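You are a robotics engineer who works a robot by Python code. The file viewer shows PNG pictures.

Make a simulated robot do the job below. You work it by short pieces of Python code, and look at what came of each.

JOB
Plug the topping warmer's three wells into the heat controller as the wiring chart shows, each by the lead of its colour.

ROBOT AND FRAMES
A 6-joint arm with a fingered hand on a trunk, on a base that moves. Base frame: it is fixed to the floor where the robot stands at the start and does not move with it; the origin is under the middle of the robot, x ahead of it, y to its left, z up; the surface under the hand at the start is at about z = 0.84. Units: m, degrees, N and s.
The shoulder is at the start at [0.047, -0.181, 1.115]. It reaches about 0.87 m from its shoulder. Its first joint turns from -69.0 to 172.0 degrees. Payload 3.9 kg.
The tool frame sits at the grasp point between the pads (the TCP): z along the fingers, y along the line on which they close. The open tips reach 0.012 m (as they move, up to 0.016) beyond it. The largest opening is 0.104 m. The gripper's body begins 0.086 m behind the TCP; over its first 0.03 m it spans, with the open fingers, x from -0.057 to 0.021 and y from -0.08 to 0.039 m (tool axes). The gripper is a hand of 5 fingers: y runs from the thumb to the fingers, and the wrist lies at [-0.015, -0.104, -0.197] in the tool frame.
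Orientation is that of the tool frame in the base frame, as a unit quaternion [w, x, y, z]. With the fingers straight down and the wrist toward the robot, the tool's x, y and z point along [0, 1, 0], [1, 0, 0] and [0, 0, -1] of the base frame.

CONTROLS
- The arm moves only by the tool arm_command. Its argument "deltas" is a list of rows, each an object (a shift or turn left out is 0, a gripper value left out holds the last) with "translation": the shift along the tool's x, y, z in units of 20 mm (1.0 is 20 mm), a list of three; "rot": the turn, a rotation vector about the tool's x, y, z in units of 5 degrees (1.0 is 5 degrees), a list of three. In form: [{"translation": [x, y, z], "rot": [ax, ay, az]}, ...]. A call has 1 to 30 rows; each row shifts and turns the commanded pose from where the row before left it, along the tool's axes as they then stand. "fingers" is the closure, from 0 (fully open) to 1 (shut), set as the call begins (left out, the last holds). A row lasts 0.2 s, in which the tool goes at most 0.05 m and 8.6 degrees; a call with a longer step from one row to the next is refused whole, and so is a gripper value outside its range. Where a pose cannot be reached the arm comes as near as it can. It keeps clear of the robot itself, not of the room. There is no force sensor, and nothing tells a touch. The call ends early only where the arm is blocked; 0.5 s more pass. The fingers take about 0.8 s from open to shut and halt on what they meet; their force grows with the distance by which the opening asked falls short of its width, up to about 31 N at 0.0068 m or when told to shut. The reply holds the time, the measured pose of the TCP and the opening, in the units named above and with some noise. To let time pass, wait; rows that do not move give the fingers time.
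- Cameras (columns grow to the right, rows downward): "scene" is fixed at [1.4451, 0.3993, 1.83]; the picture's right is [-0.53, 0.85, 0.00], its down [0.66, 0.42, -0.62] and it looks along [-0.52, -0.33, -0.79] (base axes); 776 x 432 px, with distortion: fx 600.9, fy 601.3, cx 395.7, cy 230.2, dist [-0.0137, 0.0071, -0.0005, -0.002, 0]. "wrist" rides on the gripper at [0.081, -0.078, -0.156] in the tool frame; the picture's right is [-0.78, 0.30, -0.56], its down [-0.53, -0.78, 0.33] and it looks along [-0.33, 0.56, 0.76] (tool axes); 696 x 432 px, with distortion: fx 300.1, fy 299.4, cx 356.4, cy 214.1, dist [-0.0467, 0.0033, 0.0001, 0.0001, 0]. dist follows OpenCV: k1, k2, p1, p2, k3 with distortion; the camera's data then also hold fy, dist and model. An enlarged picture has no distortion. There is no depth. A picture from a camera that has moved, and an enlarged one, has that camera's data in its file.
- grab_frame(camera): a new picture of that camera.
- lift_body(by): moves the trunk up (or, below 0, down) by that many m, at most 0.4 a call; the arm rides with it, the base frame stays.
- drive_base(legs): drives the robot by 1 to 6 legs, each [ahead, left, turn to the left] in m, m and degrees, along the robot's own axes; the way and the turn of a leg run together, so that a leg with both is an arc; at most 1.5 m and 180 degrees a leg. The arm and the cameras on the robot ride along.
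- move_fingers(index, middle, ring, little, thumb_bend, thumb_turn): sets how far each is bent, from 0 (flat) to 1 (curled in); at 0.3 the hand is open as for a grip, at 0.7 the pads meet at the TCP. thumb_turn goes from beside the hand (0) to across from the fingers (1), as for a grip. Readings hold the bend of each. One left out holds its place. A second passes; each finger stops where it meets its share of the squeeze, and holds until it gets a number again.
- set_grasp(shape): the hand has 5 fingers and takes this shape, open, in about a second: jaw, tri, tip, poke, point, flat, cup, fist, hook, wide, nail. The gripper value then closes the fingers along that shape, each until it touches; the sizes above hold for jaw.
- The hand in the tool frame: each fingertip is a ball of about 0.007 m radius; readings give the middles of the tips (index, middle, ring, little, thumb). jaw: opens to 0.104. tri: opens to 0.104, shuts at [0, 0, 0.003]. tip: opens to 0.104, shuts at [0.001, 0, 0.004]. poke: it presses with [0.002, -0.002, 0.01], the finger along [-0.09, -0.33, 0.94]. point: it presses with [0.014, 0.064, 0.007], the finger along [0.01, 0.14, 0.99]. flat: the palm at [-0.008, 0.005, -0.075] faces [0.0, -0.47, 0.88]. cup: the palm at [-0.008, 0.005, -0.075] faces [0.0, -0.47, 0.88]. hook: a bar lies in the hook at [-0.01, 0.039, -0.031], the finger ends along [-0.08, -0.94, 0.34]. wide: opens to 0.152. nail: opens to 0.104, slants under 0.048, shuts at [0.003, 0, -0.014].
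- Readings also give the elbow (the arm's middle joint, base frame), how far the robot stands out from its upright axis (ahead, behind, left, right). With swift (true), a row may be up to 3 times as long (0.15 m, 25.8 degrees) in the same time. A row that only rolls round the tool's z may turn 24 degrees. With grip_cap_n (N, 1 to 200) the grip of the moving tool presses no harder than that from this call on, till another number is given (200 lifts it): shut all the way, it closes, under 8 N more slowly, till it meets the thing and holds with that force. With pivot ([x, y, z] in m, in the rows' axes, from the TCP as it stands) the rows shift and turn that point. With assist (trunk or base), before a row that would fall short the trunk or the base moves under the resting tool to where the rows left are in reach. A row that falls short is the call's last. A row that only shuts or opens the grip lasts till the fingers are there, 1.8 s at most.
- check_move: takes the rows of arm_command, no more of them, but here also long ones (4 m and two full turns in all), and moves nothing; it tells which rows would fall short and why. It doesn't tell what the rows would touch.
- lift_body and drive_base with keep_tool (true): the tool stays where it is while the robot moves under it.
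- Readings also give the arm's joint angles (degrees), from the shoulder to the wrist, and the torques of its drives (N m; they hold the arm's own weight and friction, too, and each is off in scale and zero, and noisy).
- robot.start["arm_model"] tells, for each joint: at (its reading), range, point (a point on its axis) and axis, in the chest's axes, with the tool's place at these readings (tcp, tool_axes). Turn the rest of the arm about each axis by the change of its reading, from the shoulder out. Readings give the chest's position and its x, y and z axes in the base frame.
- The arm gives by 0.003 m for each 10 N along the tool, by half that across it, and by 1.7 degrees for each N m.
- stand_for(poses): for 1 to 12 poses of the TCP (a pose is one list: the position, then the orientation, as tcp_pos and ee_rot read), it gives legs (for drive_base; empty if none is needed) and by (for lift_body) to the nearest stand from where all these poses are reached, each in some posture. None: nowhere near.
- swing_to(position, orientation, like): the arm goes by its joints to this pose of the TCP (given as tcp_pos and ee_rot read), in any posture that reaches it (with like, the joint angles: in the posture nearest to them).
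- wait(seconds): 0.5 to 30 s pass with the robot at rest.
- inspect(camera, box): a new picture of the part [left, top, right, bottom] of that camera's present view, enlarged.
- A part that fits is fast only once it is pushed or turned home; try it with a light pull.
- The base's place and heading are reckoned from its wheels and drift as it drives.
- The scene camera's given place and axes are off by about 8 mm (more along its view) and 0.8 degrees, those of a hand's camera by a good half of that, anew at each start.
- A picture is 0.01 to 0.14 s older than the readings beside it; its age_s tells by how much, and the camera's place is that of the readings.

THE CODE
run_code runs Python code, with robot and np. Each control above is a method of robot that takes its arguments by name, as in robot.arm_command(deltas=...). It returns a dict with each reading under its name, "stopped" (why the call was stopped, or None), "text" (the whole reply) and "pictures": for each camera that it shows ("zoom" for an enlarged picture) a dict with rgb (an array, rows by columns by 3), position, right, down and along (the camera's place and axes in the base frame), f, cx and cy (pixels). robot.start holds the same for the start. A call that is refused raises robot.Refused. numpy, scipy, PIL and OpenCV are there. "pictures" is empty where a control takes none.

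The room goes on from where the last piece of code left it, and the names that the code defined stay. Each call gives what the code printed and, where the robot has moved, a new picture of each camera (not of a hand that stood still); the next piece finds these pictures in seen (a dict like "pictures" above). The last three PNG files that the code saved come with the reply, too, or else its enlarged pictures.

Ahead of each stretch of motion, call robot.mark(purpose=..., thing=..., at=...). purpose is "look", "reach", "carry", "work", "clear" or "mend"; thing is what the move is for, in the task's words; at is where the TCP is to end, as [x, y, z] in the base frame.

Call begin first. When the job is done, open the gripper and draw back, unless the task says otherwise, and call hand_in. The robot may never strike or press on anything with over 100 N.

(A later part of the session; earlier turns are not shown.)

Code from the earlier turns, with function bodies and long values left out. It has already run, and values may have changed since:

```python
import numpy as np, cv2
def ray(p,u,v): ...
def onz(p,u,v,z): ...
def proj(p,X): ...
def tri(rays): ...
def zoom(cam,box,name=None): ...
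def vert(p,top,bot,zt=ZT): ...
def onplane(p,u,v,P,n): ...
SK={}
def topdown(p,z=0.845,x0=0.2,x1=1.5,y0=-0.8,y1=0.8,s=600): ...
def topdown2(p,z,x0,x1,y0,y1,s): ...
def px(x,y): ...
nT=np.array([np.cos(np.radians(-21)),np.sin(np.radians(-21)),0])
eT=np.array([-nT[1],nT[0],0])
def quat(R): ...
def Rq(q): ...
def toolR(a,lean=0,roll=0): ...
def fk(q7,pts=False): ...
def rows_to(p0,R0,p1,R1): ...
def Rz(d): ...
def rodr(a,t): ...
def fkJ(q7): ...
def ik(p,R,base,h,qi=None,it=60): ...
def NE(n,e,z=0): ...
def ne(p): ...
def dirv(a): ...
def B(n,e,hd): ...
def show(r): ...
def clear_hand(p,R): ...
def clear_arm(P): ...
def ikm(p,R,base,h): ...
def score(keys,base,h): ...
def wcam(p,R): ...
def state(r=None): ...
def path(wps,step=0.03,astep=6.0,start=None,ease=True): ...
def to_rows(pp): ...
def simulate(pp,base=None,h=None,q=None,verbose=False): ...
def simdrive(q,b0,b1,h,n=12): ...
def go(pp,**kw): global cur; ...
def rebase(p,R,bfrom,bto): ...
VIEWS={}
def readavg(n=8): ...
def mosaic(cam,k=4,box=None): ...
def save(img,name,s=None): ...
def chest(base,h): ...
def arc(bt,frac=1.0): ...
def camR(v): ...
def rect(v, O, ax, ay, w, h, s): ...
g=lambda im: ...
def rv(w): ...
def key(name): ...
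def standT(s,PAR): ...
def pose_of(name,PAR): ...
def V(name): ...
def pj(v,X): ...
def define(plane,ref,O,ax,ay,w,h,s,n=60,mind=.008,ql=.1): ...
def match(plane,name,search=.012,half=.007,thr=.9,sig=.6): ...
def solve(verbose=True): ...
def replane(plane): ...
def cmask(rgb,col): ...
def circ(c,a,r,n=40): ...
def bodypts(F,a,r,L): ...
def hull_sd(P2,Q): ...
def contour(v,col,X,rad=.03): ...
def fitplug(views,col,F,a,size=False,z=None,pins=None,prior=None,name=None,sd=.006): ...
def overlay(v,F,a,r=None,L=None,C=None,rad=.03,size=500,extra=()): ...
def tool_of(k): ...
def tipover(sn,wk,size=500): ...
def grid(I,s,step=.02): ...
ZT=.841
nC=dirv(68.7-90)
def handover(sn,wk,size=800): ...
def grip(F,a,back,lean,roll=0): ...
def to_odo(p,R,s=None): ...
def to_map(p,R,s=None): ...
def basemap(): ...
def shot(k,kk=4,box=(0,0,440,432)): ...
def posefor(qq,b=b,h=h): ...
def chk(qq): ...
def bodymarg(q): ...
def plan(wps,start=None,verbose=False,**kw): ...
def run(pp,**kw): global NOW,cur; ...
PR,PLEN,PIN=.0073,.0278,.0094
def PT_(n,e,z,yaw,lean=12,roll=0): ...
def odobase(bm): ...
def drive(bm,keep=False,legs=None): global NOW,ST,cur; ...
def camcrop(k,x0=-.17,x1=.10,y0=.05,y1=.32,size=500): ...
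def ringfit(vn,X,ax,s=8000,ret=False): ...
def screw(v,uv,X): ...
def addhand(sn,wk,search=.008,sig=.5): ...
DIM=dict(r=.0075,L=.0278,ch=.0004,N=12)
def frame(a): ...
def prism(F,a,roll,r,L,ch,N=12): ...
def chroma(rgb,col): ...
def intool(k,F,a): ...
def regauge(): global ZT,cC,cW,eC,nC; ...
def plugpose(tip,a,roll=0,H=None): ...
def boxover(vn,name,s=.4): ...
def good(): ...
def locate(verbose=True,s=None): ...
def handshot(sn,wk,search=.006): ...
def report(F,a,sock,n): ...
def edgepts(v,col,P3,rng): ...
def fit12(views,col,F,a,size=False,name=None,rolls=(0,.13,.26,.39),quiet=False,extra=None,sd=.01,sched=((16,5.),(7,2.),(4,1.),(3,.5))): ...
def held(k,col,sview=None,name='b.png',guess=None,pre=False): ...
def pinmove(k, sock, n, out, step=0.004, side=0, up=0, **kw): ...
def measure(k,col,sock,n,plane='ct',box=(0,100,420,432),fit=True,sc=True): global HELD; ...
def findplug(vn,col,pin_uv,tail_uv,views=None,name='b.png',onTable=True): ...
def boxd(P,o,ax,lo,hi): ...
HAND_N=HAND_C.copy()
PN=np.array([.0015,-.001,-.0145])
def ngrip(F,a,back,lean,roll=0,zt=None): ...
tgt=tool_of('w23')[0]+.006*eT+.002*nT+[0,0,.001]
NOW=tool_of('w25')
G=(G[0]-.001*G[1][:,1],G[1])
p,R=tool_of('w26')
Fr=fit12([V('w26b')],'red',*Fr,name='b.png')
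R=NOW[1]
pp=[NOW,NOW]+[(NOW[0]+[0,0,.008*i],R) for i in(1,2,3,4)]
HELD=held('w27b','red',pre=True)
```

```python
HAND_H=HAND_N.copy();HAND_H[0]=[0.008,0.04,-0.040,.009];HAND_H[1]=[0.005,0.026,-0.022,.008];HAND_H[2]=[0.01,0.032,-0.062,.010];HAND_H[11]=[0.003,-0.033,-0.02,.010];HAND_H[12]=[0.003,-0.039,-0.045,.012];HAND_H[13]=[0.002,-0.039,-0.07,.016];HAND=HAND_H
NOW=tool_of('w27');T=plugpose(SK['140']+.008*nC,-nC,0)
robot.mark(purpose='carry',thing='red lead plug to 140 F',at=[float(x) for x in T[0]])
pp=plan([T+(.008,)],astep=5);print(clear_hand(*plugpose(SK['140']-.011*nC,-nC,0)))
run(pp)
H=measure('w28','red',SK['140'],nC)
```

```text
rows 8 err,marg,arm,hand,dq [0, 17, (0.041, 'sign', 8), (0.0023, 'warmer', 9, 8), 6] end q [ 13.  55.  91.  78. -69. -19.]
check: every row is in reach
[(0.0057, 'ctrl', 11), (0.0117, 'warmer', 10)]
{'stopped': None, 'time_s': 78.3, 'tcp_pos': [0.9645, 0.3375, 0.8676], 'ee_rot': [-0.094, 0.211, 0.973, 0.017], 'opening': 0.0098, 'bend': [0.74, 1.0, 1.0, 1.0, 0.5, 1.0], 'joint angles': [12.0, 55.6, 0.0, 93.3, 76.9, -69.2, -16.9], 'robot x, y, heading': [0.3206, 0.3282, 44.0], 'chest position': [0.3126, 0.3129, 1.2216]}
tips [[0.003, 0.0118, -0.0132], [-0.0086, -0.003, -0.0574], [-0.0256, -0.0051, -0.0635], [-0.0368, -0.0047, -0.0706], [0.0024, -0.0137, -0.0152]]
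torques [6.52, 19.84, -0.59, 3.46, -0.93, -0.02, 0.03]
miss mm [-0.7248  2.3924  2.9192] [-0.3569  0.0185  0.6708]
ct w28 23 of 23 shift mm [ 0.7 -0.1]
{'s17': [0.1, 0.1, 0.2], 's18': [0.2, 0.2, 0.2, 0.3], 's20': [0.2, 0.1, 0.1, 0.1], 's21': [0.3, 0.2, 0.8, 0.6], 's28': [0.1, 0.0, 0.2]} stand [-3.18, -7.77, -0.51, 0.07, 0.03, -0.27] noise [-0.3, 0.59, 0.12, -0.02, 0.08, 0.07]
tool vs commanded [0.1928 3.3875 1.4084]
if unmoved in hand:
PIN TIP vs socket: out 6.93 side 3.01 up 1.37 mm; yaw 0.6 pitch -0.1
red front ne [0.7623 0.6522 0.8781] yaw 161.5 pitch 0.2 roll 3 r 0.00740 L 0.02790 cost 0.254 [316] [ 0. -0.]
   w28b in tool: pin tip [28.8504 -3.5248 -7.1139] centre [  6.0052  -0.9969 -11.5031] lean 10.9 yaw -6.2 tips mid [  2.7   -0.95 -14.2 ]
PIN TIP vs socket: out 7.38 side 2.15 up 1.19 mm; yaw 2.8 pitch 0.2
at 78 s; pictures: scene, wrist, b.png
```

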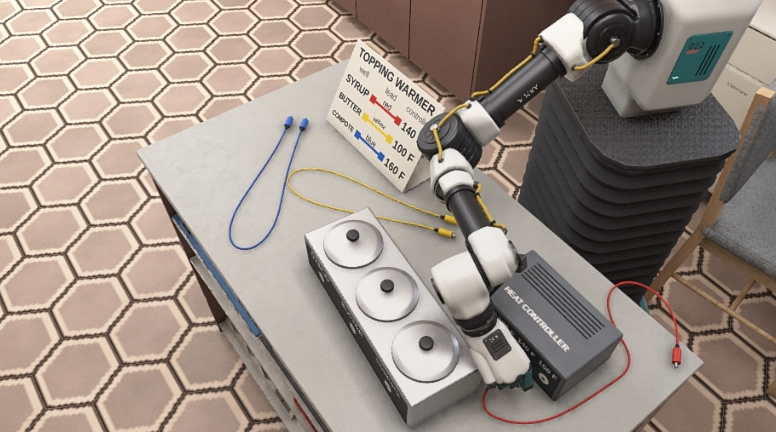

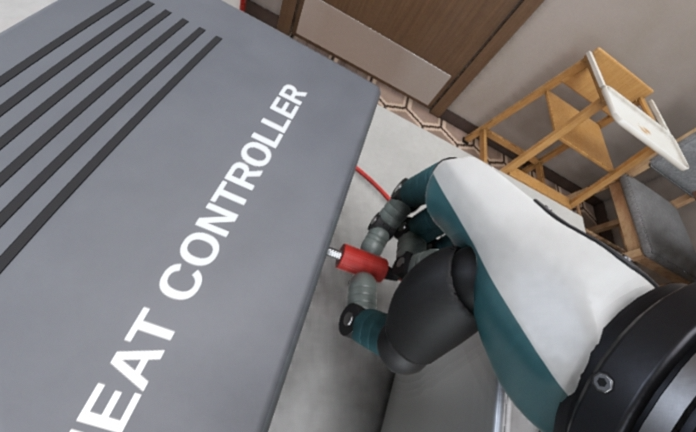

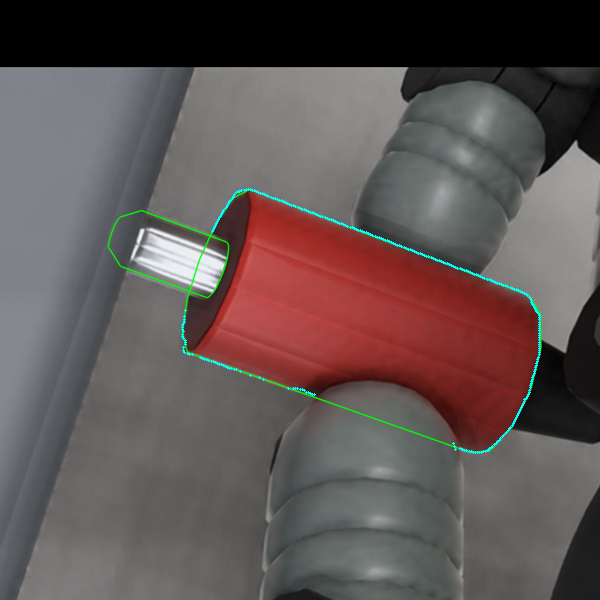

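```python
save(VIEWS['s28'],'a.png',1.2);p,R=tool_of('w28');print(clear_hand(p,R))
shot('w28c',4,(330,220,600,432));save(VIEWS['w28c'],'b.png',.7)
```

```text
[(0.0063, 'warmer', 9), (0.0239, 'ctrl', 11)]
at 78 s; pictures: a.png, b.png
```

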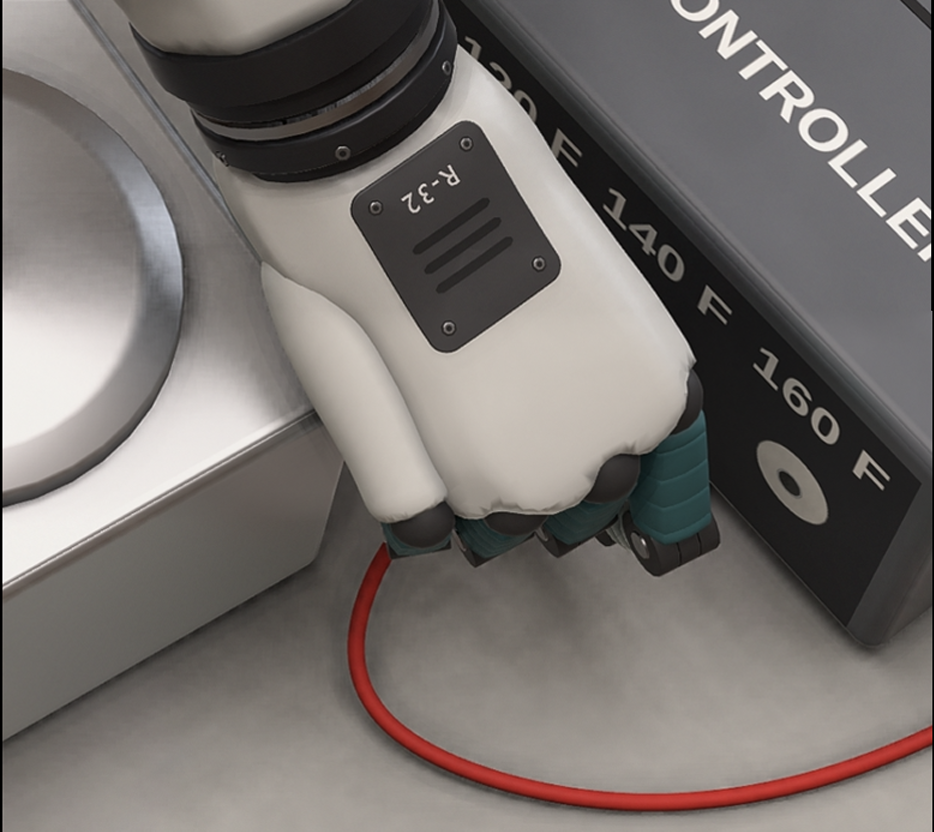

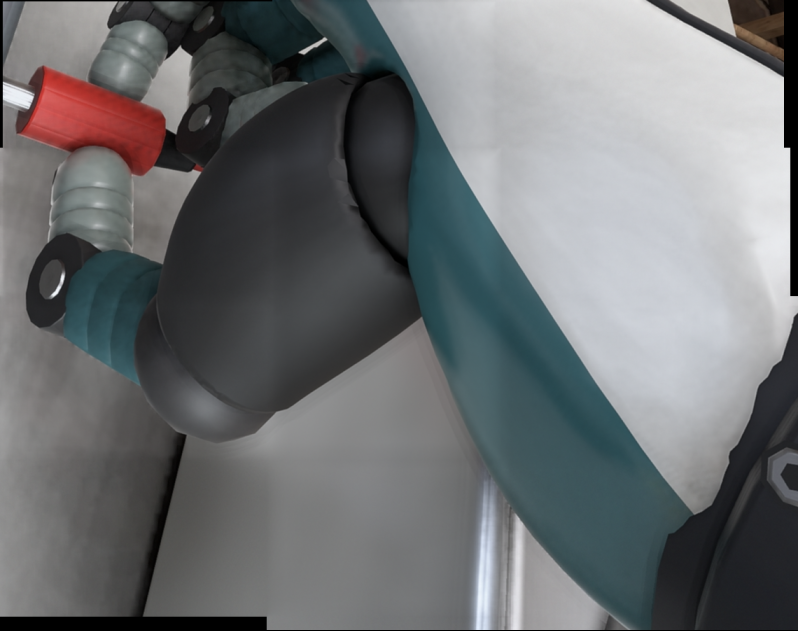

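```python
HELD=H;T=plugpose(SK['140']+.0045*nC,Rz(1)@-nC,-10);print(clear_hand(*T),(T[0]-NOW[0])*1000)
robot.mark(purpose='work',thing='red lead plug into 140 F',at=[float(x) for x in T[0]-.014*nC])
run(plan([T+(.003,)],astep=4))
H=measure('w29','red',SK['140'],nC)
```

```text
[(0.0076, 'warmer', 9), (0.02, 'ctrl', 11)] [-4.2368 -0.3624  0.397 ]
rows 3 err,marg,arm,hand,dq [0, 31, (0.042, 'sign', 0), (0.0023, 'warmer', 9, 0), 5] end q [ 20.  48.  90.  65. -84. -14.]
check: every row is in reach
{'stopped': None, 'time_s': 79.3, 'tcp_pos': [0.961, 0.3332, 0.8658], 'ee_rot': [-0.101, 0.234, 0.965, -0.063], 'opening': 0.0099, 'bend': [0.74, 0.99, 1.0, 1.0, 0.5, 1.0], 'joint angles': [18.9, 48.8, 0.0, 91.9, 64.7, -83.4, -12.7], 'robot x, y, heading': [0.3206, 0.3279, 43.9], 'chest position': [0.3145, 0.3113, 1.2218]}
tips [[0.0027, 0.0114, -0.013], [-0.0086, -0.003, -0.0574], [-0.0256, -0.0051, -0.0635], [-0.0369, -0.0059, -0.0688], [0.0024, -0.0137, -0.0152]]
torques [8.49, 14.7, -0.19, 5.83, -0.59, 0.39, 0.0]
miss mm [-0.0117 -1.5606  0.6919] [ 0.2118 -0.1743 -0.0157]
ct w29 23 of 23 shift mm [-0. -0.]
{'s17': [0.2, 0.1, 0.2], 's18': [0.2, 0.2, 0.2, 0.3], 's20': [0.2, 0.1, 0.1, 0.1], 's21': [0.3, 0.2, 0.8, 0.6], 's28': [0.1, 0.0, 0.2]} stand [-3.18, -7.75, -0.56, 0.08, 0.03, -0.28] noise [-0.32, 0.27, 0.62, 0.1, 0.06, 0.08]
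tool vs commanded [ 2.0193 -0.373  -0.3764]
if unmoved in hand:
PIN TIP vs socket: out 6.51 side 0.35 up -0.40 mm; yaw 1.0 pitch -0.1
red front ne [0.7613 0.65   0.8767] yaw 159.6 pitch 0.0 roll 12 r 0.00740 L 0.02790 cost 0.234 [313] [ 0. -0.]
   w29b in tool: pin tip [28.9467 -3.648  -7.2553] centre [  6.0909  -1.1428 -11.602 ] lean 10.8 yaw -6.1 tips mid [  2.55  -1.15 -14.1 ]
PIN TIP vs socket: out 6.43 side 0.26 up -0.22 mm; yaw 0.9 pitch 0.0
at 79 s; pictures: scene, wrist, b.png
```

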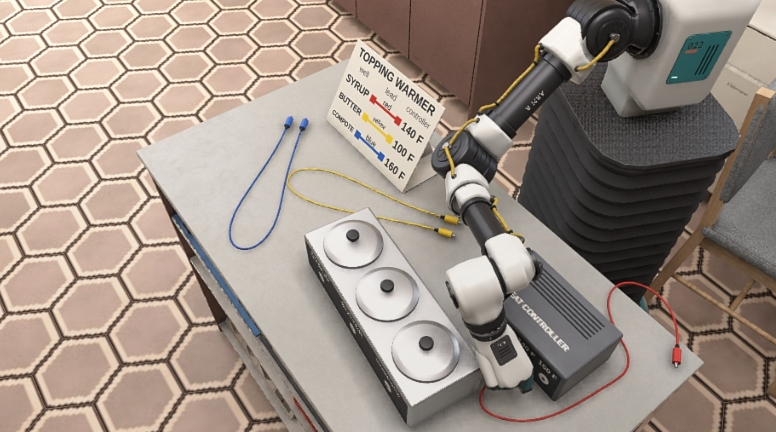

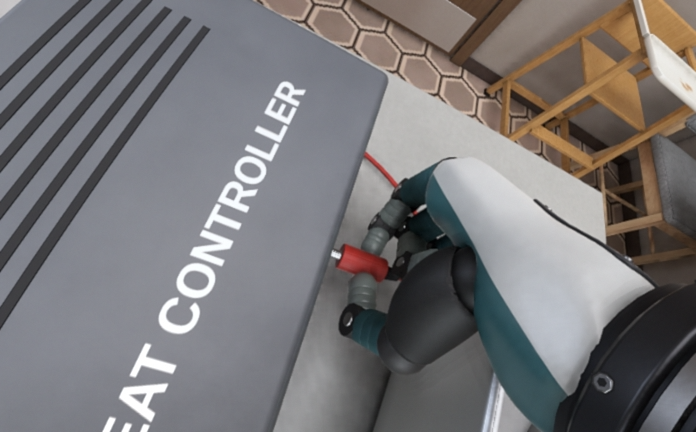

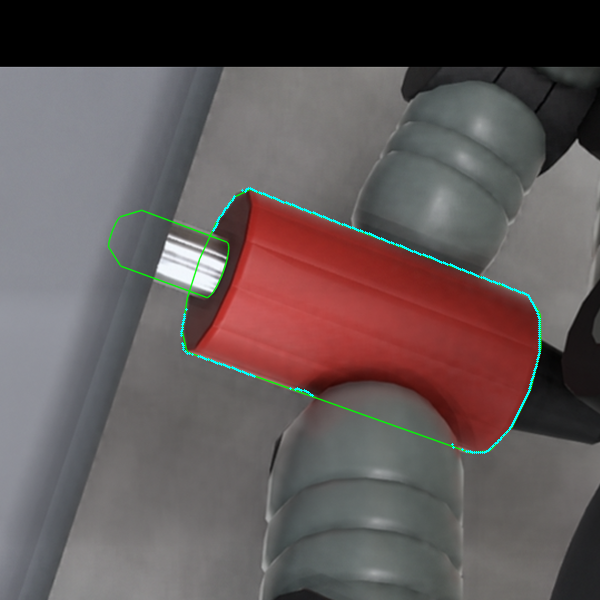

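```python
HELD=H
def slip(k0,k1,col='red'):
    p,R=tool_of(k0);v=V(k0);X=p+R@(HELD[0]-.025*HELD[1]);u=pj(v,X)[0];ua=pj(v,X+.001*R@HELD[1])[0]-u;v1=VIEWS[k1];u1=u+[v1['cx']-v['cx'],v1['cy']-v['cy']]
    f=lambda vv,u,n:cv2.GaussianBlur(np.clip(chroma(cv2.getRectSubPix(vv['rgb'],(n,n),(float(u[0]),float(u[1]))),col),0,40),(0,0),1.5)
    C=cv2.matchTemplate(f(v1,u1,301),f(v,u,161),cv2.TM_CCOEFF_NORMED);j,i=np.unravel_index(C.argmax(),C.shape);d=np.array([i-70,j-70]);n=np.array([-ua[1],ua[0]])
    print('rear moved in hand: along %.2f mm, across %.2f mm, score %.2f'%(d@ua/(ua@ua),d@n/(ua@ua),C[j,i]))
pinmove('w29',SK['140'],nC,-.004,step=.002)
measure('w30','red',SK['140'],nC,fit=False);slip('w29b','w30b')
save(np.hstack([camcrop(k,-.12,.15,.02,.29) for k in('w29b','w30b')]),'a.png')
```

```text
move mm [-9.8039  3.5577  0.2222]
{'stopped': None, 'time_s': 80.7, 'tcp_pos': [0.9533, 0.338, 0.8657], 'ee_rot': [-0.102, 0.234, 0.965, -0.064], 'opening': 0.0099, 'bend': [0.74, 1.0, 1.0, 1.0, 0.5, 1.0], 'joint angles': [17.4, 49.0, 0.0, 94.4, 64.7, -83.1, -10.7], 'robot x, y, heading': [0.3206, 0.328, 43.9], 'chest position': [0.3144, 0.3111, 1.2211]}
tips [[0.0027, 0.0114, -0.013], [-0.008, -0.0012, -0.0566], [-0.0256, -0.0051, -0.0635], [-0.0369, -0.0059, -0.0688], [0.0018, -0.014, -0.0165]]
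torques [8.05, 12.85, -0.66, 6.46, 0.02, 0.09, 0.07]
miss mm [0.0994 0.105  0.7166] [ 0.0214  0.0572 -0.0351]
ct w30 24 of 24 shift mm [-0.8  0.8]
{'s18': [0.2, 0.2, 0.3, 0.3], 's20': [0.2, 0.1, 0.1, 0.1], 's21': [0.3, 0.2, 0.8, 0.6], 's28': [0.1, 0.0, 0.2], 's30': [0.7]} stand [-3.21, -7.7, -0.51, 0.08, 0.03, -0.28] noise [-0.14, -1.03, -0.83, 0.02, 0.03, 0.11]
tool vs commanded [1.2194 0.1001 0.0411]
if unmoved in hand:
PIN TIP vs socket: out -2.89 side 0.57 up 0.07 mm; yaw 0.9 pitch 0.1
rear moved in hand: along -1.00 mm, across 0.03 mm, score 1.00
at 81 s; pictures: scene, wrist, a.png
```

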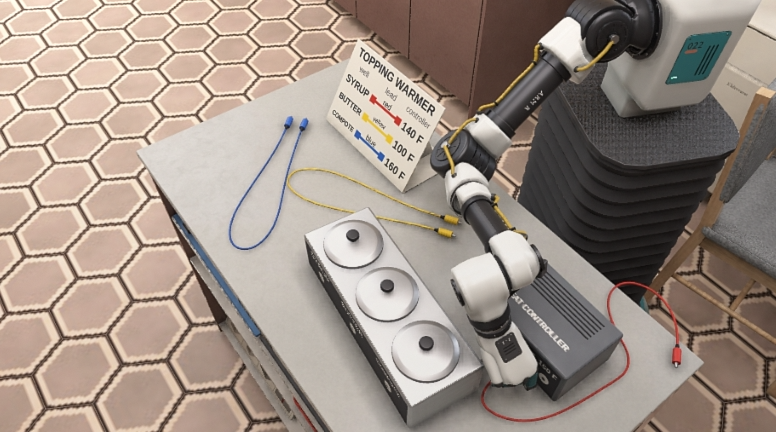

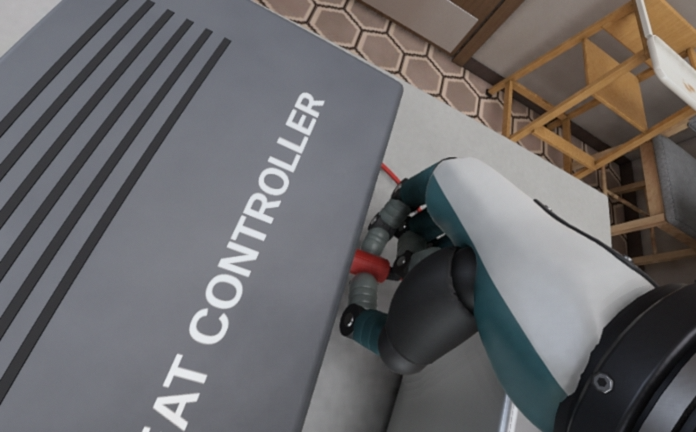

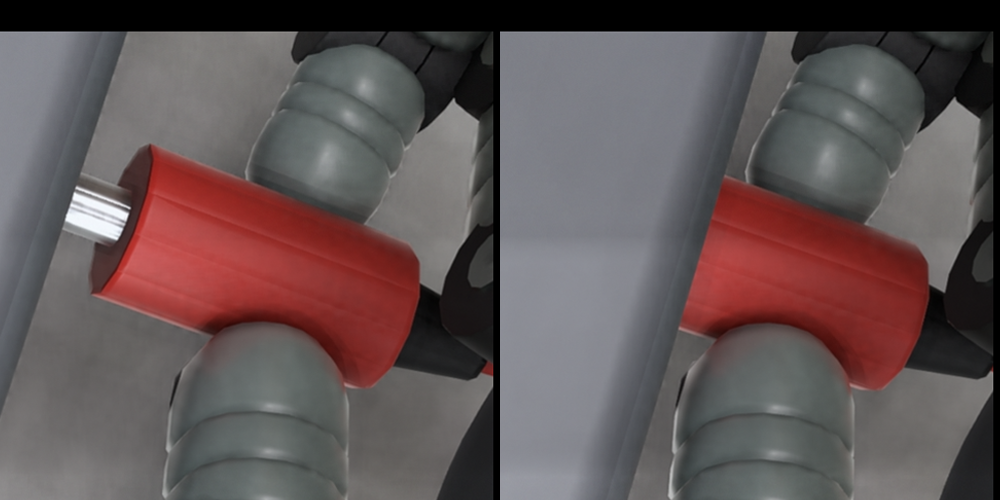

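```python
def push(d,n,rows=3,pre=0,**kw):
    run([NOW]*(pre+1)+[(NOW[0]-n*d*(i+1)/rows,NOW[1]) for i in range(rows)],**kw)
push(.002,nC,2,pre=2,fingers=1.0,grip_cap_n=8)
measure('w31','red',SK['140'],nC,fit=False);slip('w29b','w31b')
save(np.hstack([camcrop(k,-.12,.15,.02,.29) for k in('w30b','w31b')]),'a.png')
```

```text
{'stopped': None, 'time_s': 81.8, 'tcp_pos': [0.9518, 0.339, 0.8659], 'ee_rot': [-0.102, 0.234, 0.965, -0.064], 'opening': 0.0092, 'bend': [0.74, 1.0, 1.0, 1.0, 0.5, 1.0], 'joint angles': [16.9, 49.3, 0.0, 95.1, 64.8, -82.9, -10.2], 'robot x, y, heading': [0.3206, 0.328, 43.9], 'chest position': [0.3149, 0.311, 1.2211]}
tips [[0.0029, 0.0113, -0.0138], [-0.0086, -0.0022, -0.0583], [-0.0251, -0.0046, -0.0652], [-0.0375, -0.0061, -0.0705], [0.0025, -0.0134, -0.0147]]
torques [7.15, 12.6, -1.22, 6.93, 0.39, -0.02, 0.15]
miss mm [0.4411 0.4332 0.9717] [ 0.0241  0.0572 -0.0423]
ct w31 24 of 24 shift mm [0.2 0.5]
{'s18': [0.2, 0.2, 0.3, 0.3], 's20': [0.2, 0.1, 0.1, 0.1], 's21': [0.3, 0.2, 0.8, 0.6], 's28': [0.1, 0.0, 0.2], 's30': [0.7]} stand [-3.24, -7.7, -0.5, 0.08, 0.03, -0.29] noise [-0.42, -0.09, -0.29, -0.08, -0.01, 0.06]
tool vs commanded [ 1.4763 -0.2845  0.6594]
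if unmoved in hand:
PIN TIP vs socket: out -4.53 side 0.32 up 0.64 mm; yaw 0.9 pitch 0.0
rear moved in hand: along -1.50 mm, across -0.12 mm, score 0.99
at 82 s; pictures: scene, wrist, a.png
```

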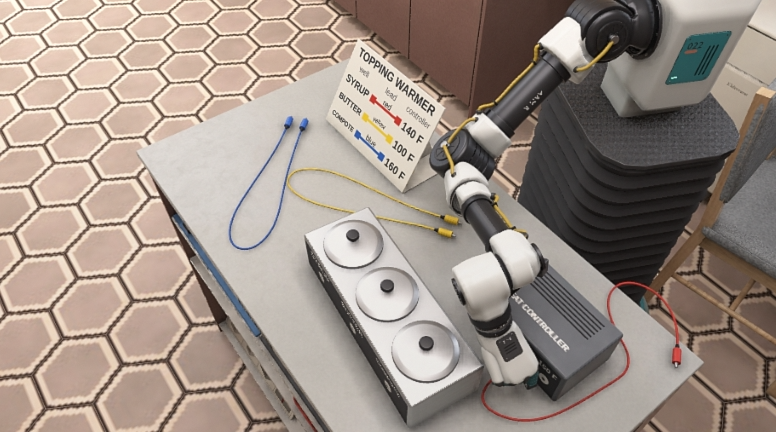

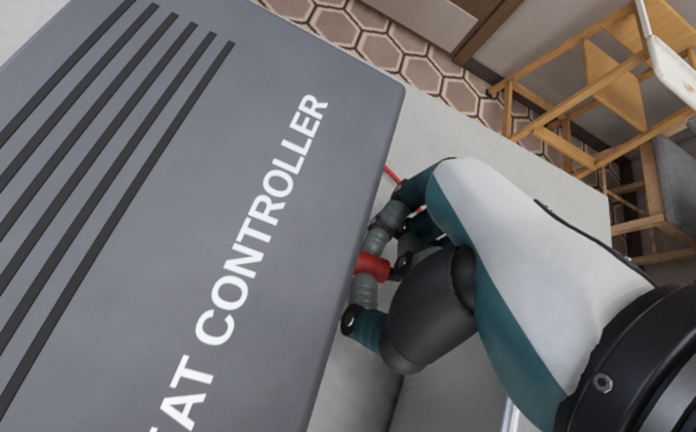

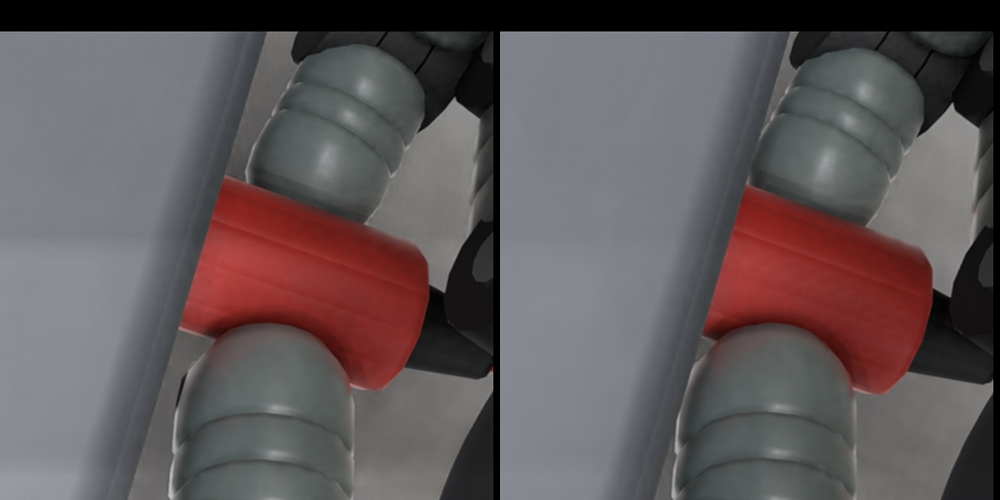

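```python
push(.004,nC,3)
measure('w32','red',SK['140'],nC,fit=False);slip('w29b','w32b')
save(np.hstack([camcrop(k,-.12,.15,.02,.29) for k in('w31b','w32b')]),'a.png')
```

```text
{'stopped': None, 'time_s': 82.7, 'tcp_pos': [0.9478, 0.3377, 0.8672], 'ee_rot': [-0.1, 0.234, 0.965, -0.064], 'opening': 0.0092, 'bend': [0.74, 1.0, 1.0, 1.0, 0.5, 1.0], 'joint angles': [16.4, 49.5, 0.0, 96.0, 64.8, -82.7, -9.5], 'robot x, y, heading': [0.3206, 0.328, 43.9], 'chest position': [0.3132, 0.3111, 1.2224]}
tips [[0.0029, 0.0113, -0.0138], [-0.0086, -0.0022, -0.0583], [-0.0251, -0.0046, -0.0652], [-0.0375, -0.0061, -0.0705], [0.0017, -0.0129, -0.0155]]
torques [6.45, 11.4, -0.16, 6.79, 0.95, -0.1, 0.16]
miss mm [ 0.1308 -2.315   2.2757] [-0.0331 -0.1623 -0.0325]
ct w32 25 of 25 shift mm [-0.7  0. ]
{'s18': [0.2, 0.2, 0.3, 0.3], 's20': [0.2, 0.1, 0.1, 0.1], 's21': [0.3, 0.2, 0.8, 0.6], 's28': [0.1, 0.0, 0.2], 's30': [0.7]} stand [-3.24, -7.66, -0.51, 0.08, 0.03, -0.29] noise [0.0, -0.51, 0.19, 0.03, 0.03, 0.07]
tool vs commanded [ 2.7681 -0.8594  0.9501]
if unmoved in hand:
PIN TIP vs socket: out -7.12 side 0.28 up 0.92 mm; yaw 0.8 pitch -0.0
rear moved in hand: along -3.00 mm, across -0.24 mm, score 0.99
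at 83 s; pictures: scene, wrist, a.png
```

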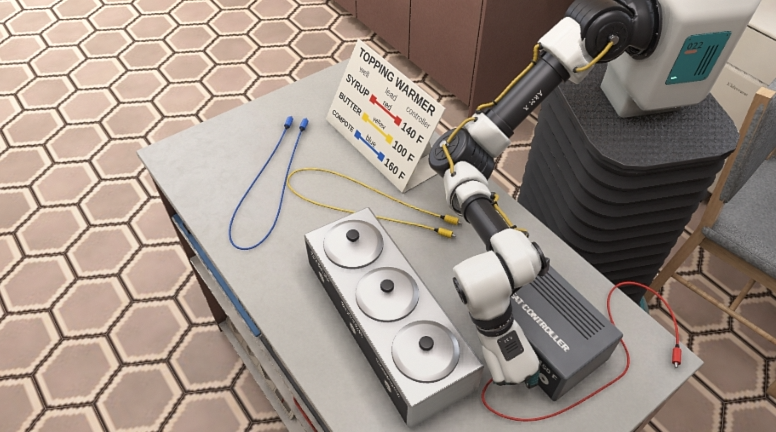

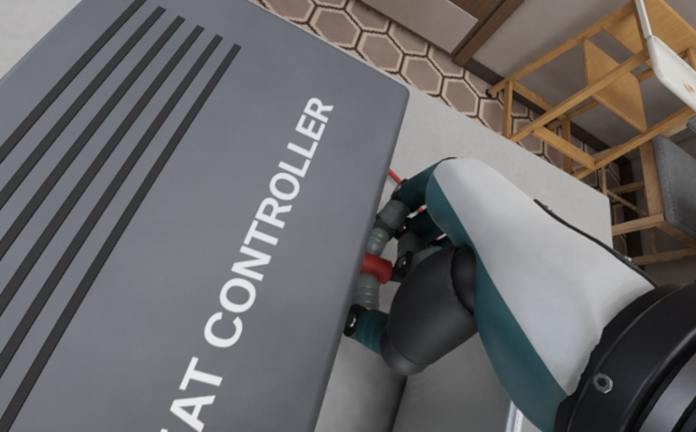

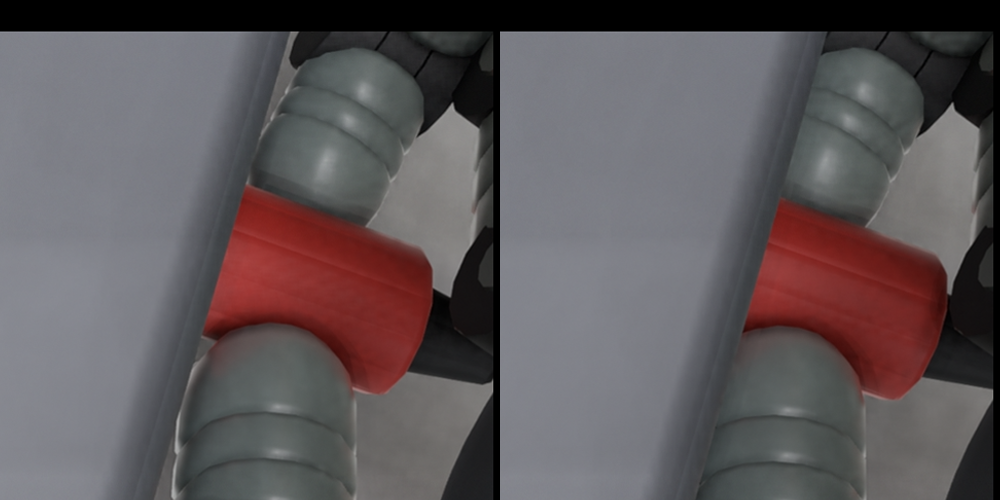

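```python
def push2(d,n,rows=3,pre=0,yaw=0,dz=0,**kw):
    p,R=NOW;c=p+R@PN;pp=[NOW]*(pre+1)
    for i in range(1,rows+1):
        M=Rz(yaw*i/rows);pp.append((c+M@(p-c)-n*d*i/rows+[0,0,dz*i/rows],M@R))
    run(pp,**kw)
push2(.004,nC,3,pre=1,yaw=2,dz=-.0007,fingers=1.0,grip_cap_n=11)
measure('w33','red',SK['140'],nC,fit=False);slip('w29b','w33b')
save(np.hstack([camcrop(k,-.12,.15,.02,.29) for k in('w32b','w33b')]),'a.png')
```

```text
{'stopped': None, 'time_s': 83.8, 'tcp_pos': [0.9431, 0.3402, 0.8664], 'ee_rot': [-0.101, 0.218, 0.969, -0.067], 'opening': 0.0086, 'bend': [0.75, 1.0, 1.0, 1.0, 0.5, 1.0], 'joint angles': [16.5, 49.1, 0.0, 96.2, 65.3, -83.6, -11.1], 'robot x, y, heading': [0.3205, 0.328, 43.9], 'chest position': [0.3137, 0.3114, 1.2207]}
tips [[0.004, 0.0086, -0.015], [-0.0086, -0.0022, -0.0583], [-0.0251, -0.0046, -0.0652], [-0.0375, -0.0061, -0.0705], [0.0019, -0.0125, -0.016]]
torques [7.75, 10.86, -0.51, 6.66, 0.79, -0.18, 0.11]
miss mm [-0.8597 -1.1613  2.1805] [-0.1194  0.0946 -0.1334]
ct w33 26 of 26 shift mm [-0.7 -1.3]
{'s18': [0.2, 0.2, 0.3, 0.3], 's20': [0.2, 0.1, 0.1, 0.1], 's21': [0.3, 0.2, 0.8, 0.6], 's28': [0.1, 0.0, 0.2], 's30': [0.7]} stand [-3.17, -7.65, -0.57, 0.08, 0.03, -0.29] noise [0.79, 0.13, 1.79, 0.0, 0.06, -0.04]
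tool vs commanded [ 1.6502 -0.2788  1.4379]
if unmoved in hand:
PIN TIP vs socket: out -12.34 side -0.52 up 0.71 mm; yaw 2.7 pitch 0.0
rear moved in hand: along -6.97 mm, across -2.48 mm, score 0.81
at 84 s; pictures: scene, wrist, a.png
```

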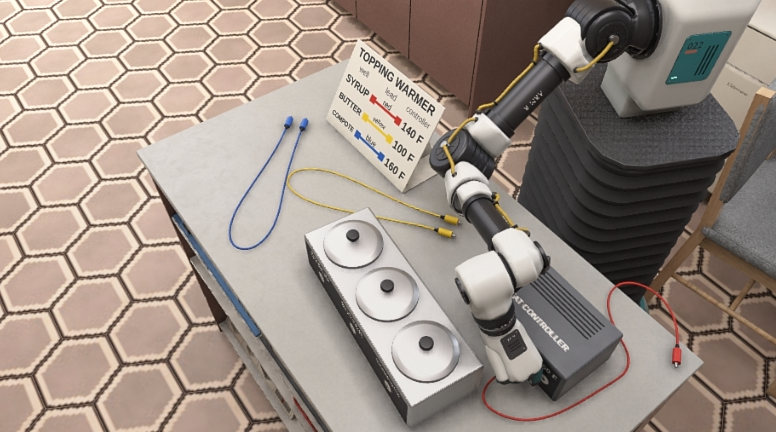

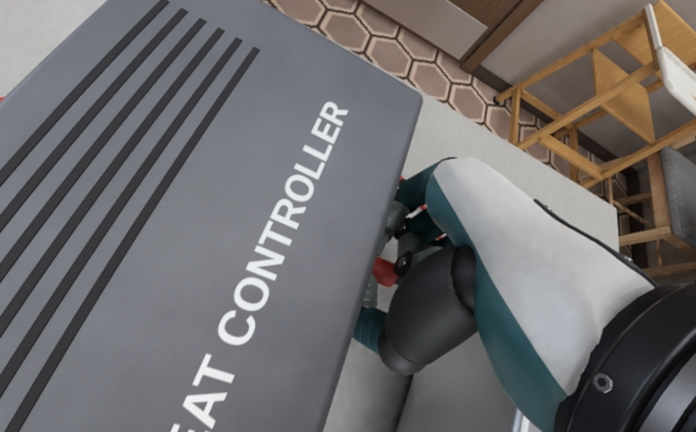

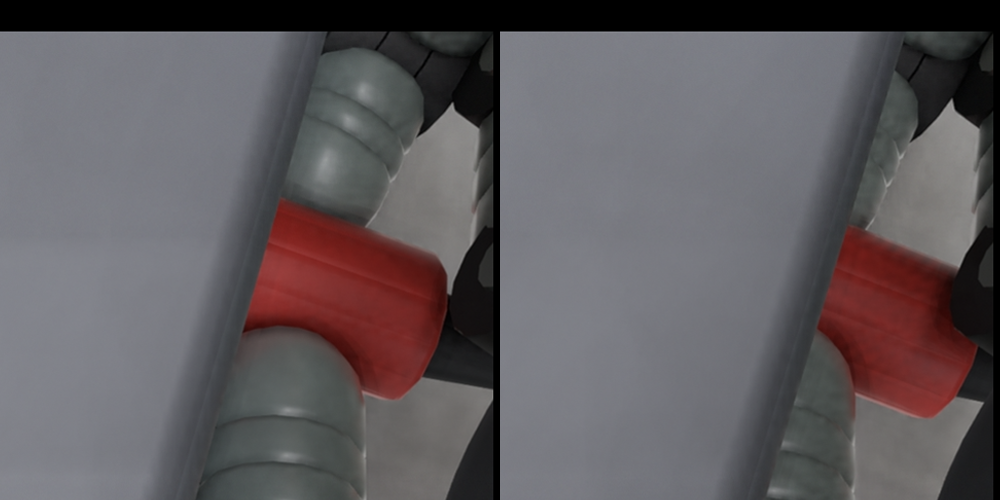

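```python
def onaxis(k,sock,n,d0,col='red',free=False):
    v=V(k);best=None
    for d in np.arange(d0-.004,d0+.004,.0005):
        F,a=fit12([v],col,sock+(PIN-d)*n,-n,quiet=True,rolls=(.2,),sched=((5,1.5),),extra=lambda F,a:np.r_[np.cross(F-sock,n)/.0003,np.cross(a,n)/.02]) if False else (sock+(PIN-d)*n,-n)
        P3=prism(F,a,.2,DIM['r'],DIM['L'],DIM['ch']);E=edgepts(v,col,P3,14)
        if len(E)==0:continue
        e=hull_sd(pj(v,P3),E);sc=np.exp(-(e/4)**2).sum()
        if best is None or sc>best[0]:best=(sc,d,F,a)
    print(k,'depth mm',round(best[1]*1000,1),round(best[0]));return overlay(v,best[2],best[3],rad=.028)
save(np.hstack([onaxis(k,SK['140'],nC,d) for k,d in(('w30b',.002),('w31b',.003),('w32b',.004),('w33b',.005))]),'a.png')
```

```text
w30b depth mm 2.0 52
w31b depth mm 3.0 61
w32b depth mm 3.5 53
w33b depth mm 5.0 36
at 84 s; pictures: a.png
```

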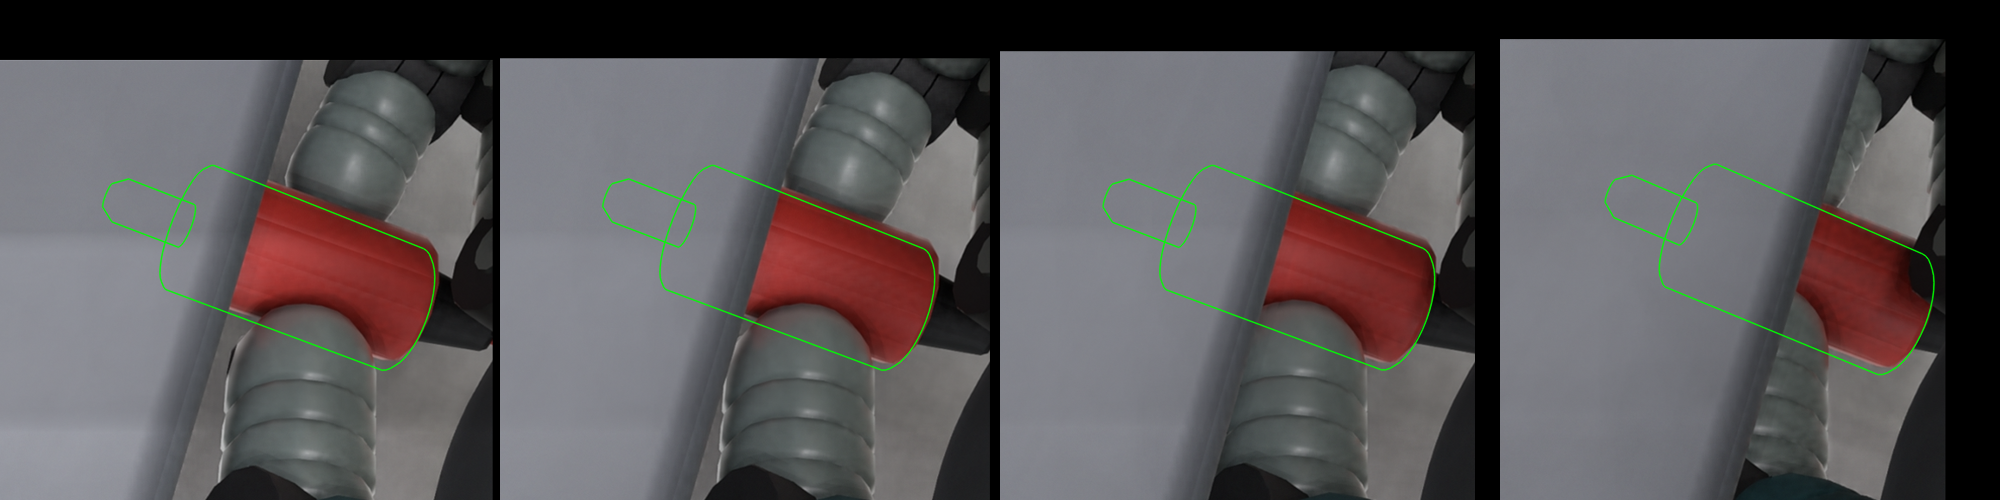

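```python
push2(-.002,nC,1,dz=-.0005)
push2(-.006,nC,3,pre=1,fingers=1.0,grip_cap_n=3)
measure('w34','red',SK['140'],nC,fit=False)
save(onaxis('w34b',SK['140'],nC,.003),'a.png')
```

```text
{'stopped': None, 'time_s': 84.1, 'tcp_pos': [0.9434, 0.34, 0.8659], 'ee_rot': [-0.102, 0.217, 0.969, -0.066], 'opening': 0.0085, 'bend': [0.75, 1.0, 1.0, 1.0, 0.5, 1.0], 'joint angles': [16.6, 49.1, 0.0, 95.9, 65.5, -83.6, -11.3], 'robot x, y, heading': [0.3205, 0.328, 43.9], 'chest position': [0.3136, 0.3113, 1.2207]}
tips [[0.004, 0.0086, -0.015], [-0.0086, -0.0022, -0.0583], [-0.0251, -0.0046, -0.0652], [-0.0375, -0.0061, -0.0705], [0.0034, -0.0127, -0.0164]]
torques [7.22, 13.56, -0.26, 5.79, 0.24, 0.06, 0.05]
miss mm [-2.3476 -0.6155  2.1207] [ 0.0277  0.1839 -0.0411]
{'stopped': None, 'time_s': 85.4, 'tcp_pos': [0.9477, 0.3394, 0.8642], 'ee_rot': [-0.101, 0.215, 0.969, -0.067], 'opening': 0.0074, 'bend': [0.74, 0.98, 1.0, 1.0, 0.5, 1.0], 'joint angles': [17.5, 48.8, 0.0, 94.3, 65.5, -83.8, -12.6], 'robot x, y, heading': [0.3205, 0.3281, 43.9], 'chest position': [0.3126, 0.312, 1.2219]}
tips [[0.003, 0.0095, -0.0133], [-0.0079, -0.0032, -0.0551], [-0.0253, -0.0054, -0.0614], [-0.0376, -0.0071, -0.0673], [0.004, -0.0138, -0.0152]]
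torques [8.99, 16.87, -0.42, 4.48, -1.29, 0.65, -0.17]
miss mm [-3.6387  0.9519  0.4178] [-0.0854  0.1132  0.2   ]
ct w34 24 of 24 shift mm [-0.3 -0.1]
{'s18': [0.2, 0.2, 0.3, 0.3], 's20': [0.2, 0.1, 0.1, 0.1], 's21': [0.3, 0.2, 0.8, 0.6], 's28': [0.1, 0.0, 0.2], 's30': [0.7]} stand [-3.17, -7.64, -0.53, 0.08, 0.03, -0.29] noise [0.19, -0.33, -0.72, 0.03, 0.03, 0.03]
tool vs commanded [-2.093   1.0121  1.2121]
if unmoved in hand:
PIN TIP vs socket: out -8.26 side -0.84 up 0.08 mm; yaw 3.1 pitch 0.2
w34b depth mm 6.0 60
at 85 s; pictures: scene, wrist, a.png
```

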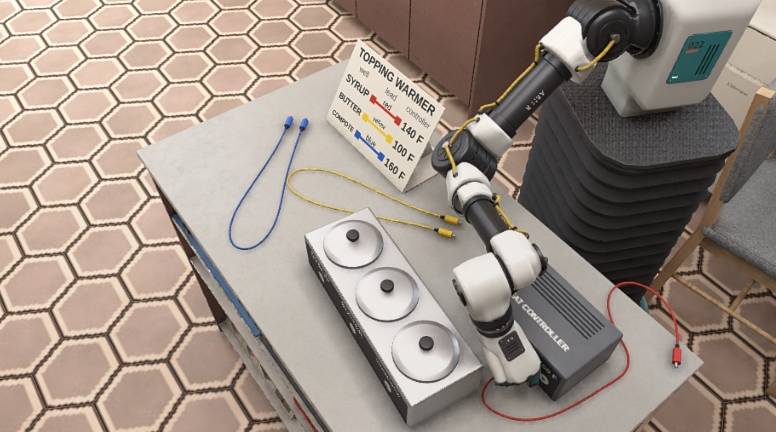

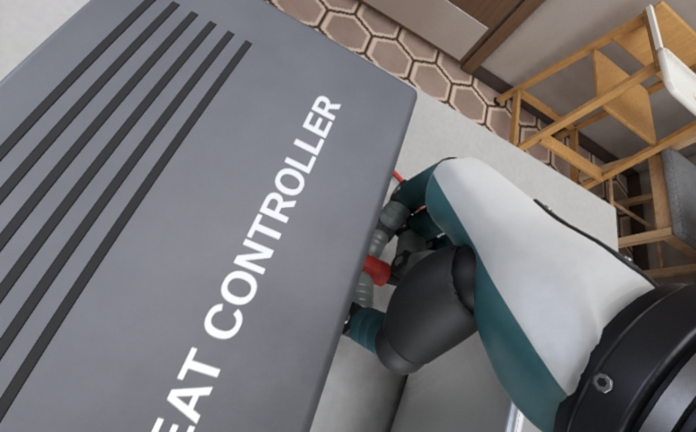

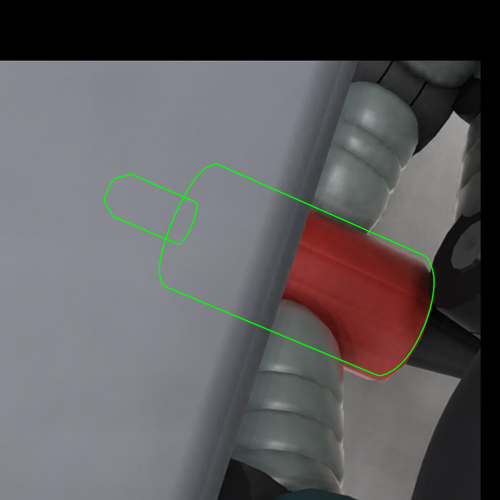

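```python
NOW=(tool_of('w34')[0]+.002*nC,tool_of('w34')[1])
R=toolR(-nC,5,-16);PNc=np.array([.003,-.0012,-.0145]);T=(SK['140']+.0405*nC-R@PNc,R);print(clear_hand(*T))
run([NOW,NOW],fingers=.80)
run(plan([T+(.007,)],astep=4))
shot('w35',5,(0,100,420,432));shot('w35b',6,(300,215,420,330));match('ct','w35',search=.004,half=.006,thr=.9);handshot('s35','w35');locate()
p,R=tool_of('w35');print((p-NOW[0])*1000);save(onaxis('w35b',SK['140'],nC,.006),'a.png');save(VIEWS['s35'],'b.png')
```

```text
[(0.0122, 'warmer', 9), (0.0268, 'ctrl', 3)]
{'stopped': None, 'time_s': 86.8, 'tcp_pos': [0.9487, 0.3378, 0.8657], 'ee_rot': [-0.101, 0.216, 0.969, -0.068], 'opening': 0.0215, 'bend': [0.72, 0.93, 0.96, 0.97, 0.5, 1.0], 'joint angles': [17.6, 48.9, 0.0, 94.2, 65.4, -83.9, -12.6], 'robot x, y, heading': [0.3206, 0.328, 43.9], 'chest position': [0.3133, 0.3104, 1.2213]}
tips [[0.0023, 0.0178, -0.013], [-0.0071, -0.0034, -0.0479], [-0.025, -0.0062, -0.0583], [-0.0369, -0.007, -0.0636], [0.003, -0.0182, -0.015]]
torques [8.05, 14.45, -0.41, 5.65, -0.49, 0.43, 0.0]
miss mm [-2.4173 -0.9312  0.7399] [-0.1267 -0.0521 -0.0128]
rows 4 err,marg,arm,hand,dq [0, 22, (0.064, 'ctrl', 4), (0.0104, 'ctrl', 11, 0), 3] end q [ 26.  42.  86.  55. -93. -23.]
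check: every row is in reach
{'stopped': None, 'time_s': 88.0, 'tcp_pos': [0.9678, 0.3289, 0.8643], 'ee_rot': [-0.068, 0.188, 0.971, -0.131], 'opening': 0.0212, 'bend': [0.71, 0.93, 0.95, 0.96, 0.5, 1.0], 'joint angles': [25.5, 42.5, 0.0, 88.0, 54.3, -94.1, -21.3], 'robot x, y, heading': [0.3206, 0.328, 43.9], 'chest position': [0.3134, 0.3108, 1.2213]}
tips [[0.0023, 0.0178, -0.013], [-0.0071, -0.0034, -0.0479], [-0.025, -0.0068, -0.055], [-0.0364, -0.0086, -0.0628], [0.003, -0.0182, -0.015]]
torques [8.99, 12.71, -0.66, 6.01, -0.59, 0.25, -0.03]
miss mm [-2.3216 -0.2878  1.3009] [-0.1796  0.0745 -0.1105]
ct w35 21 of 21 shift mm [-1.1  1.6]
{'s18': [0.2, 0.2, 0.3, 0.3], 's20': [0.2, 0.1, 0.1, 0.1], 's21': [0.3, 0.2, 0.8, 0.6], 's28': [0.1, 0.0, 0.2], 's30': [0.7]} stand [-3.23, -7.56, -0.57, 0.08, 0.03, -0.29] noise [-1.19, -1.46, 0.49, 0.09, -0.02, 0.03]
[-0.0235  0.8813  0.9219]
w35b depth mm 6.0 95
at 88 s; pictures: scene, wrist, a.png, b.png
```

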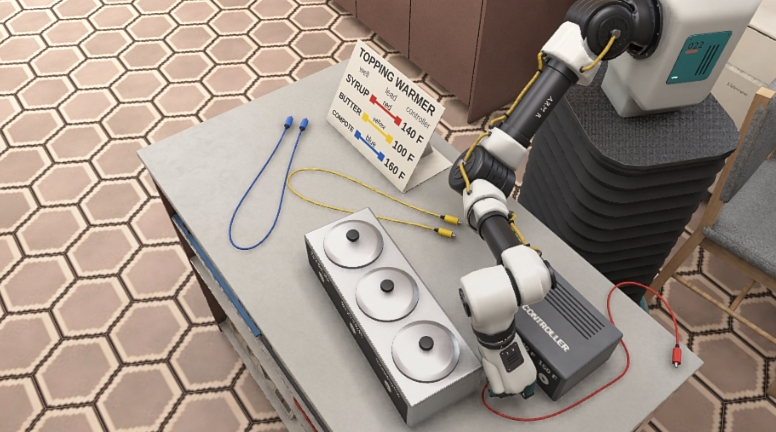

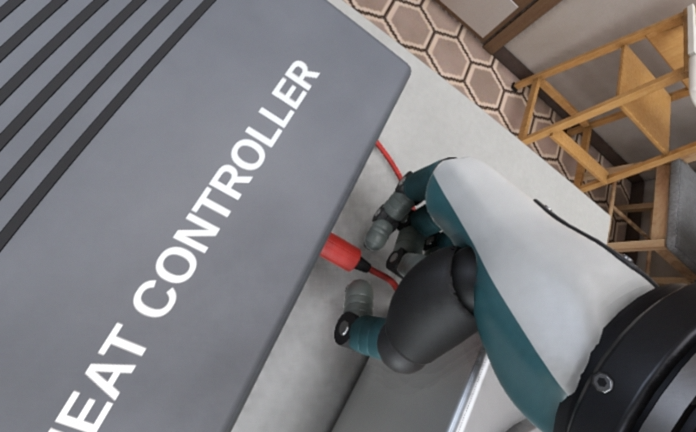

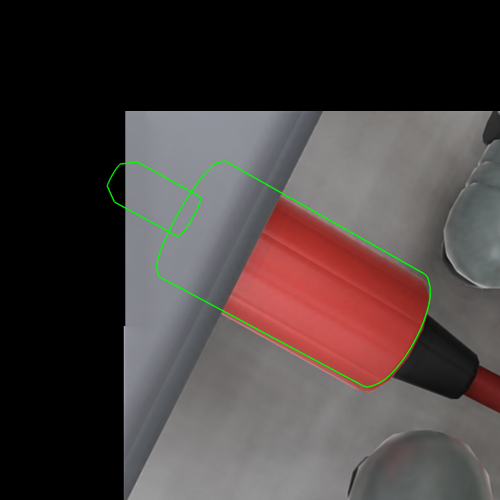

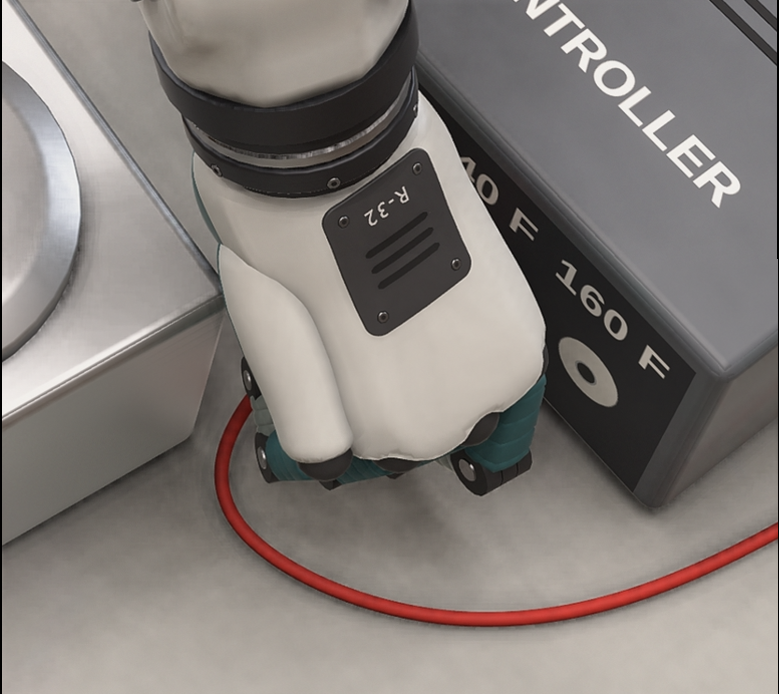

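```python
NOW=tool_of('w35')
push2(0,nC,1,dz=-.0012,fingers=1.0,grip_cap_n=6)
run([NOW,NOW]+[(NOW[0]-nC*.0025*i,NOW[1]) for i in(1,2,3,4)])
shot('w36',5,(0,100,420,432));shot('w36b',6,(300,215,420,330));match('ct','w36',search=.004,half=.006,thr=.9);locate()
p,R=tool_of('w36');print((p-NOW[0])*1000);save(onaxis('w36b',SK['140'],nC,.008),'a.png')
```

```text
{'stopped': None, 'time_s': 88.7, 'tcp_pos': [0.9693, 0.3282, 0.8642], 'ee_rot': [-0.066, 0.188, 0.971, -0.132], 'opening': 0.0078, 'bend': [0.75, 0.93, 0.95, 0.96, 0.5, 1.0], 'joint angles': [25.4, 42.5, 0.0, 87.9, 54.3, -93.8, -21.4], 'robot x, y, heading': [0.3206, 0.328, 43.9], 'chest position': [0.3134, 0.3107, 1.2213]}
tips [[0.0037, 0.0098, -0.0125], [-0.0071, -0.0034, -0.0479], [-0.025, -0.0068, -0.055], [-0.0364, -0.0086, -0.0628], [0.0033, -0.0133, -0.0158]]
torques [9.45, 13.64, -0.12, 6.0, -0.55, 0.34, -0.02]
miss mm [-0.8599 -1.7985  1.444 ] [-0.0853 -0.1692 -0.0891]
{'stopped': None, 'time_s': 90.3, 'tcp_pos': [0.9639, 0.3298, 0.8622], 'ee_rot': [-0.067, 0.189, 0.971, -0.132], 'opening': 0.0, 'bend': [0.76, 1.0, 1.0, 1.0, 1.0, 1.0], 'joint angles': [23.9, 42.7, 0.0, 90.4, 54.4, -93.8, -19.5], 'robot x, y, heading': [0.3207, 0.328, 43.9], 'chest position': [0.315, 0.3107, 1.221]}
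tips [[0.0042, 0.004, -0.0127], [-0.0078, -0.0032, -0.0577], [-0.0245, -0.0056, -0.0641], [-0.0357, -0.0057, -0.0704], [0.0023, -0.0102, -0.0161]]
torques [8.26, 7.77, -0.47, 8.33, 1.42, -0.69, 0.25]
miss mm [ 3.0595 -3.813  -0.5511] [-0.0712 -0.0729 -0.2152]
ct w36 21 of 21 shift mm [-0.6 -0.6]
{'s18': [0.2, 0.2, 0.3, 0.3], 's20': [0.2, 0.1, 0.1, 0.1], 's21': [0.3, 0.2, 0.8, 0.6], 's28': [0.1, 0.0, 0.2], 's30': [0.7]} stand [-3.21, -7.54, -0.58, 0.09, 0.03, -0.29] noise [0.42, -0.23, 0.47, 0.07, 0.03, -0.02]
[ 4.0507 -3.294  -1.1334]
w36b depth mm 6.5 84
at 90 s; pictures: scene, wrist, a.png
```

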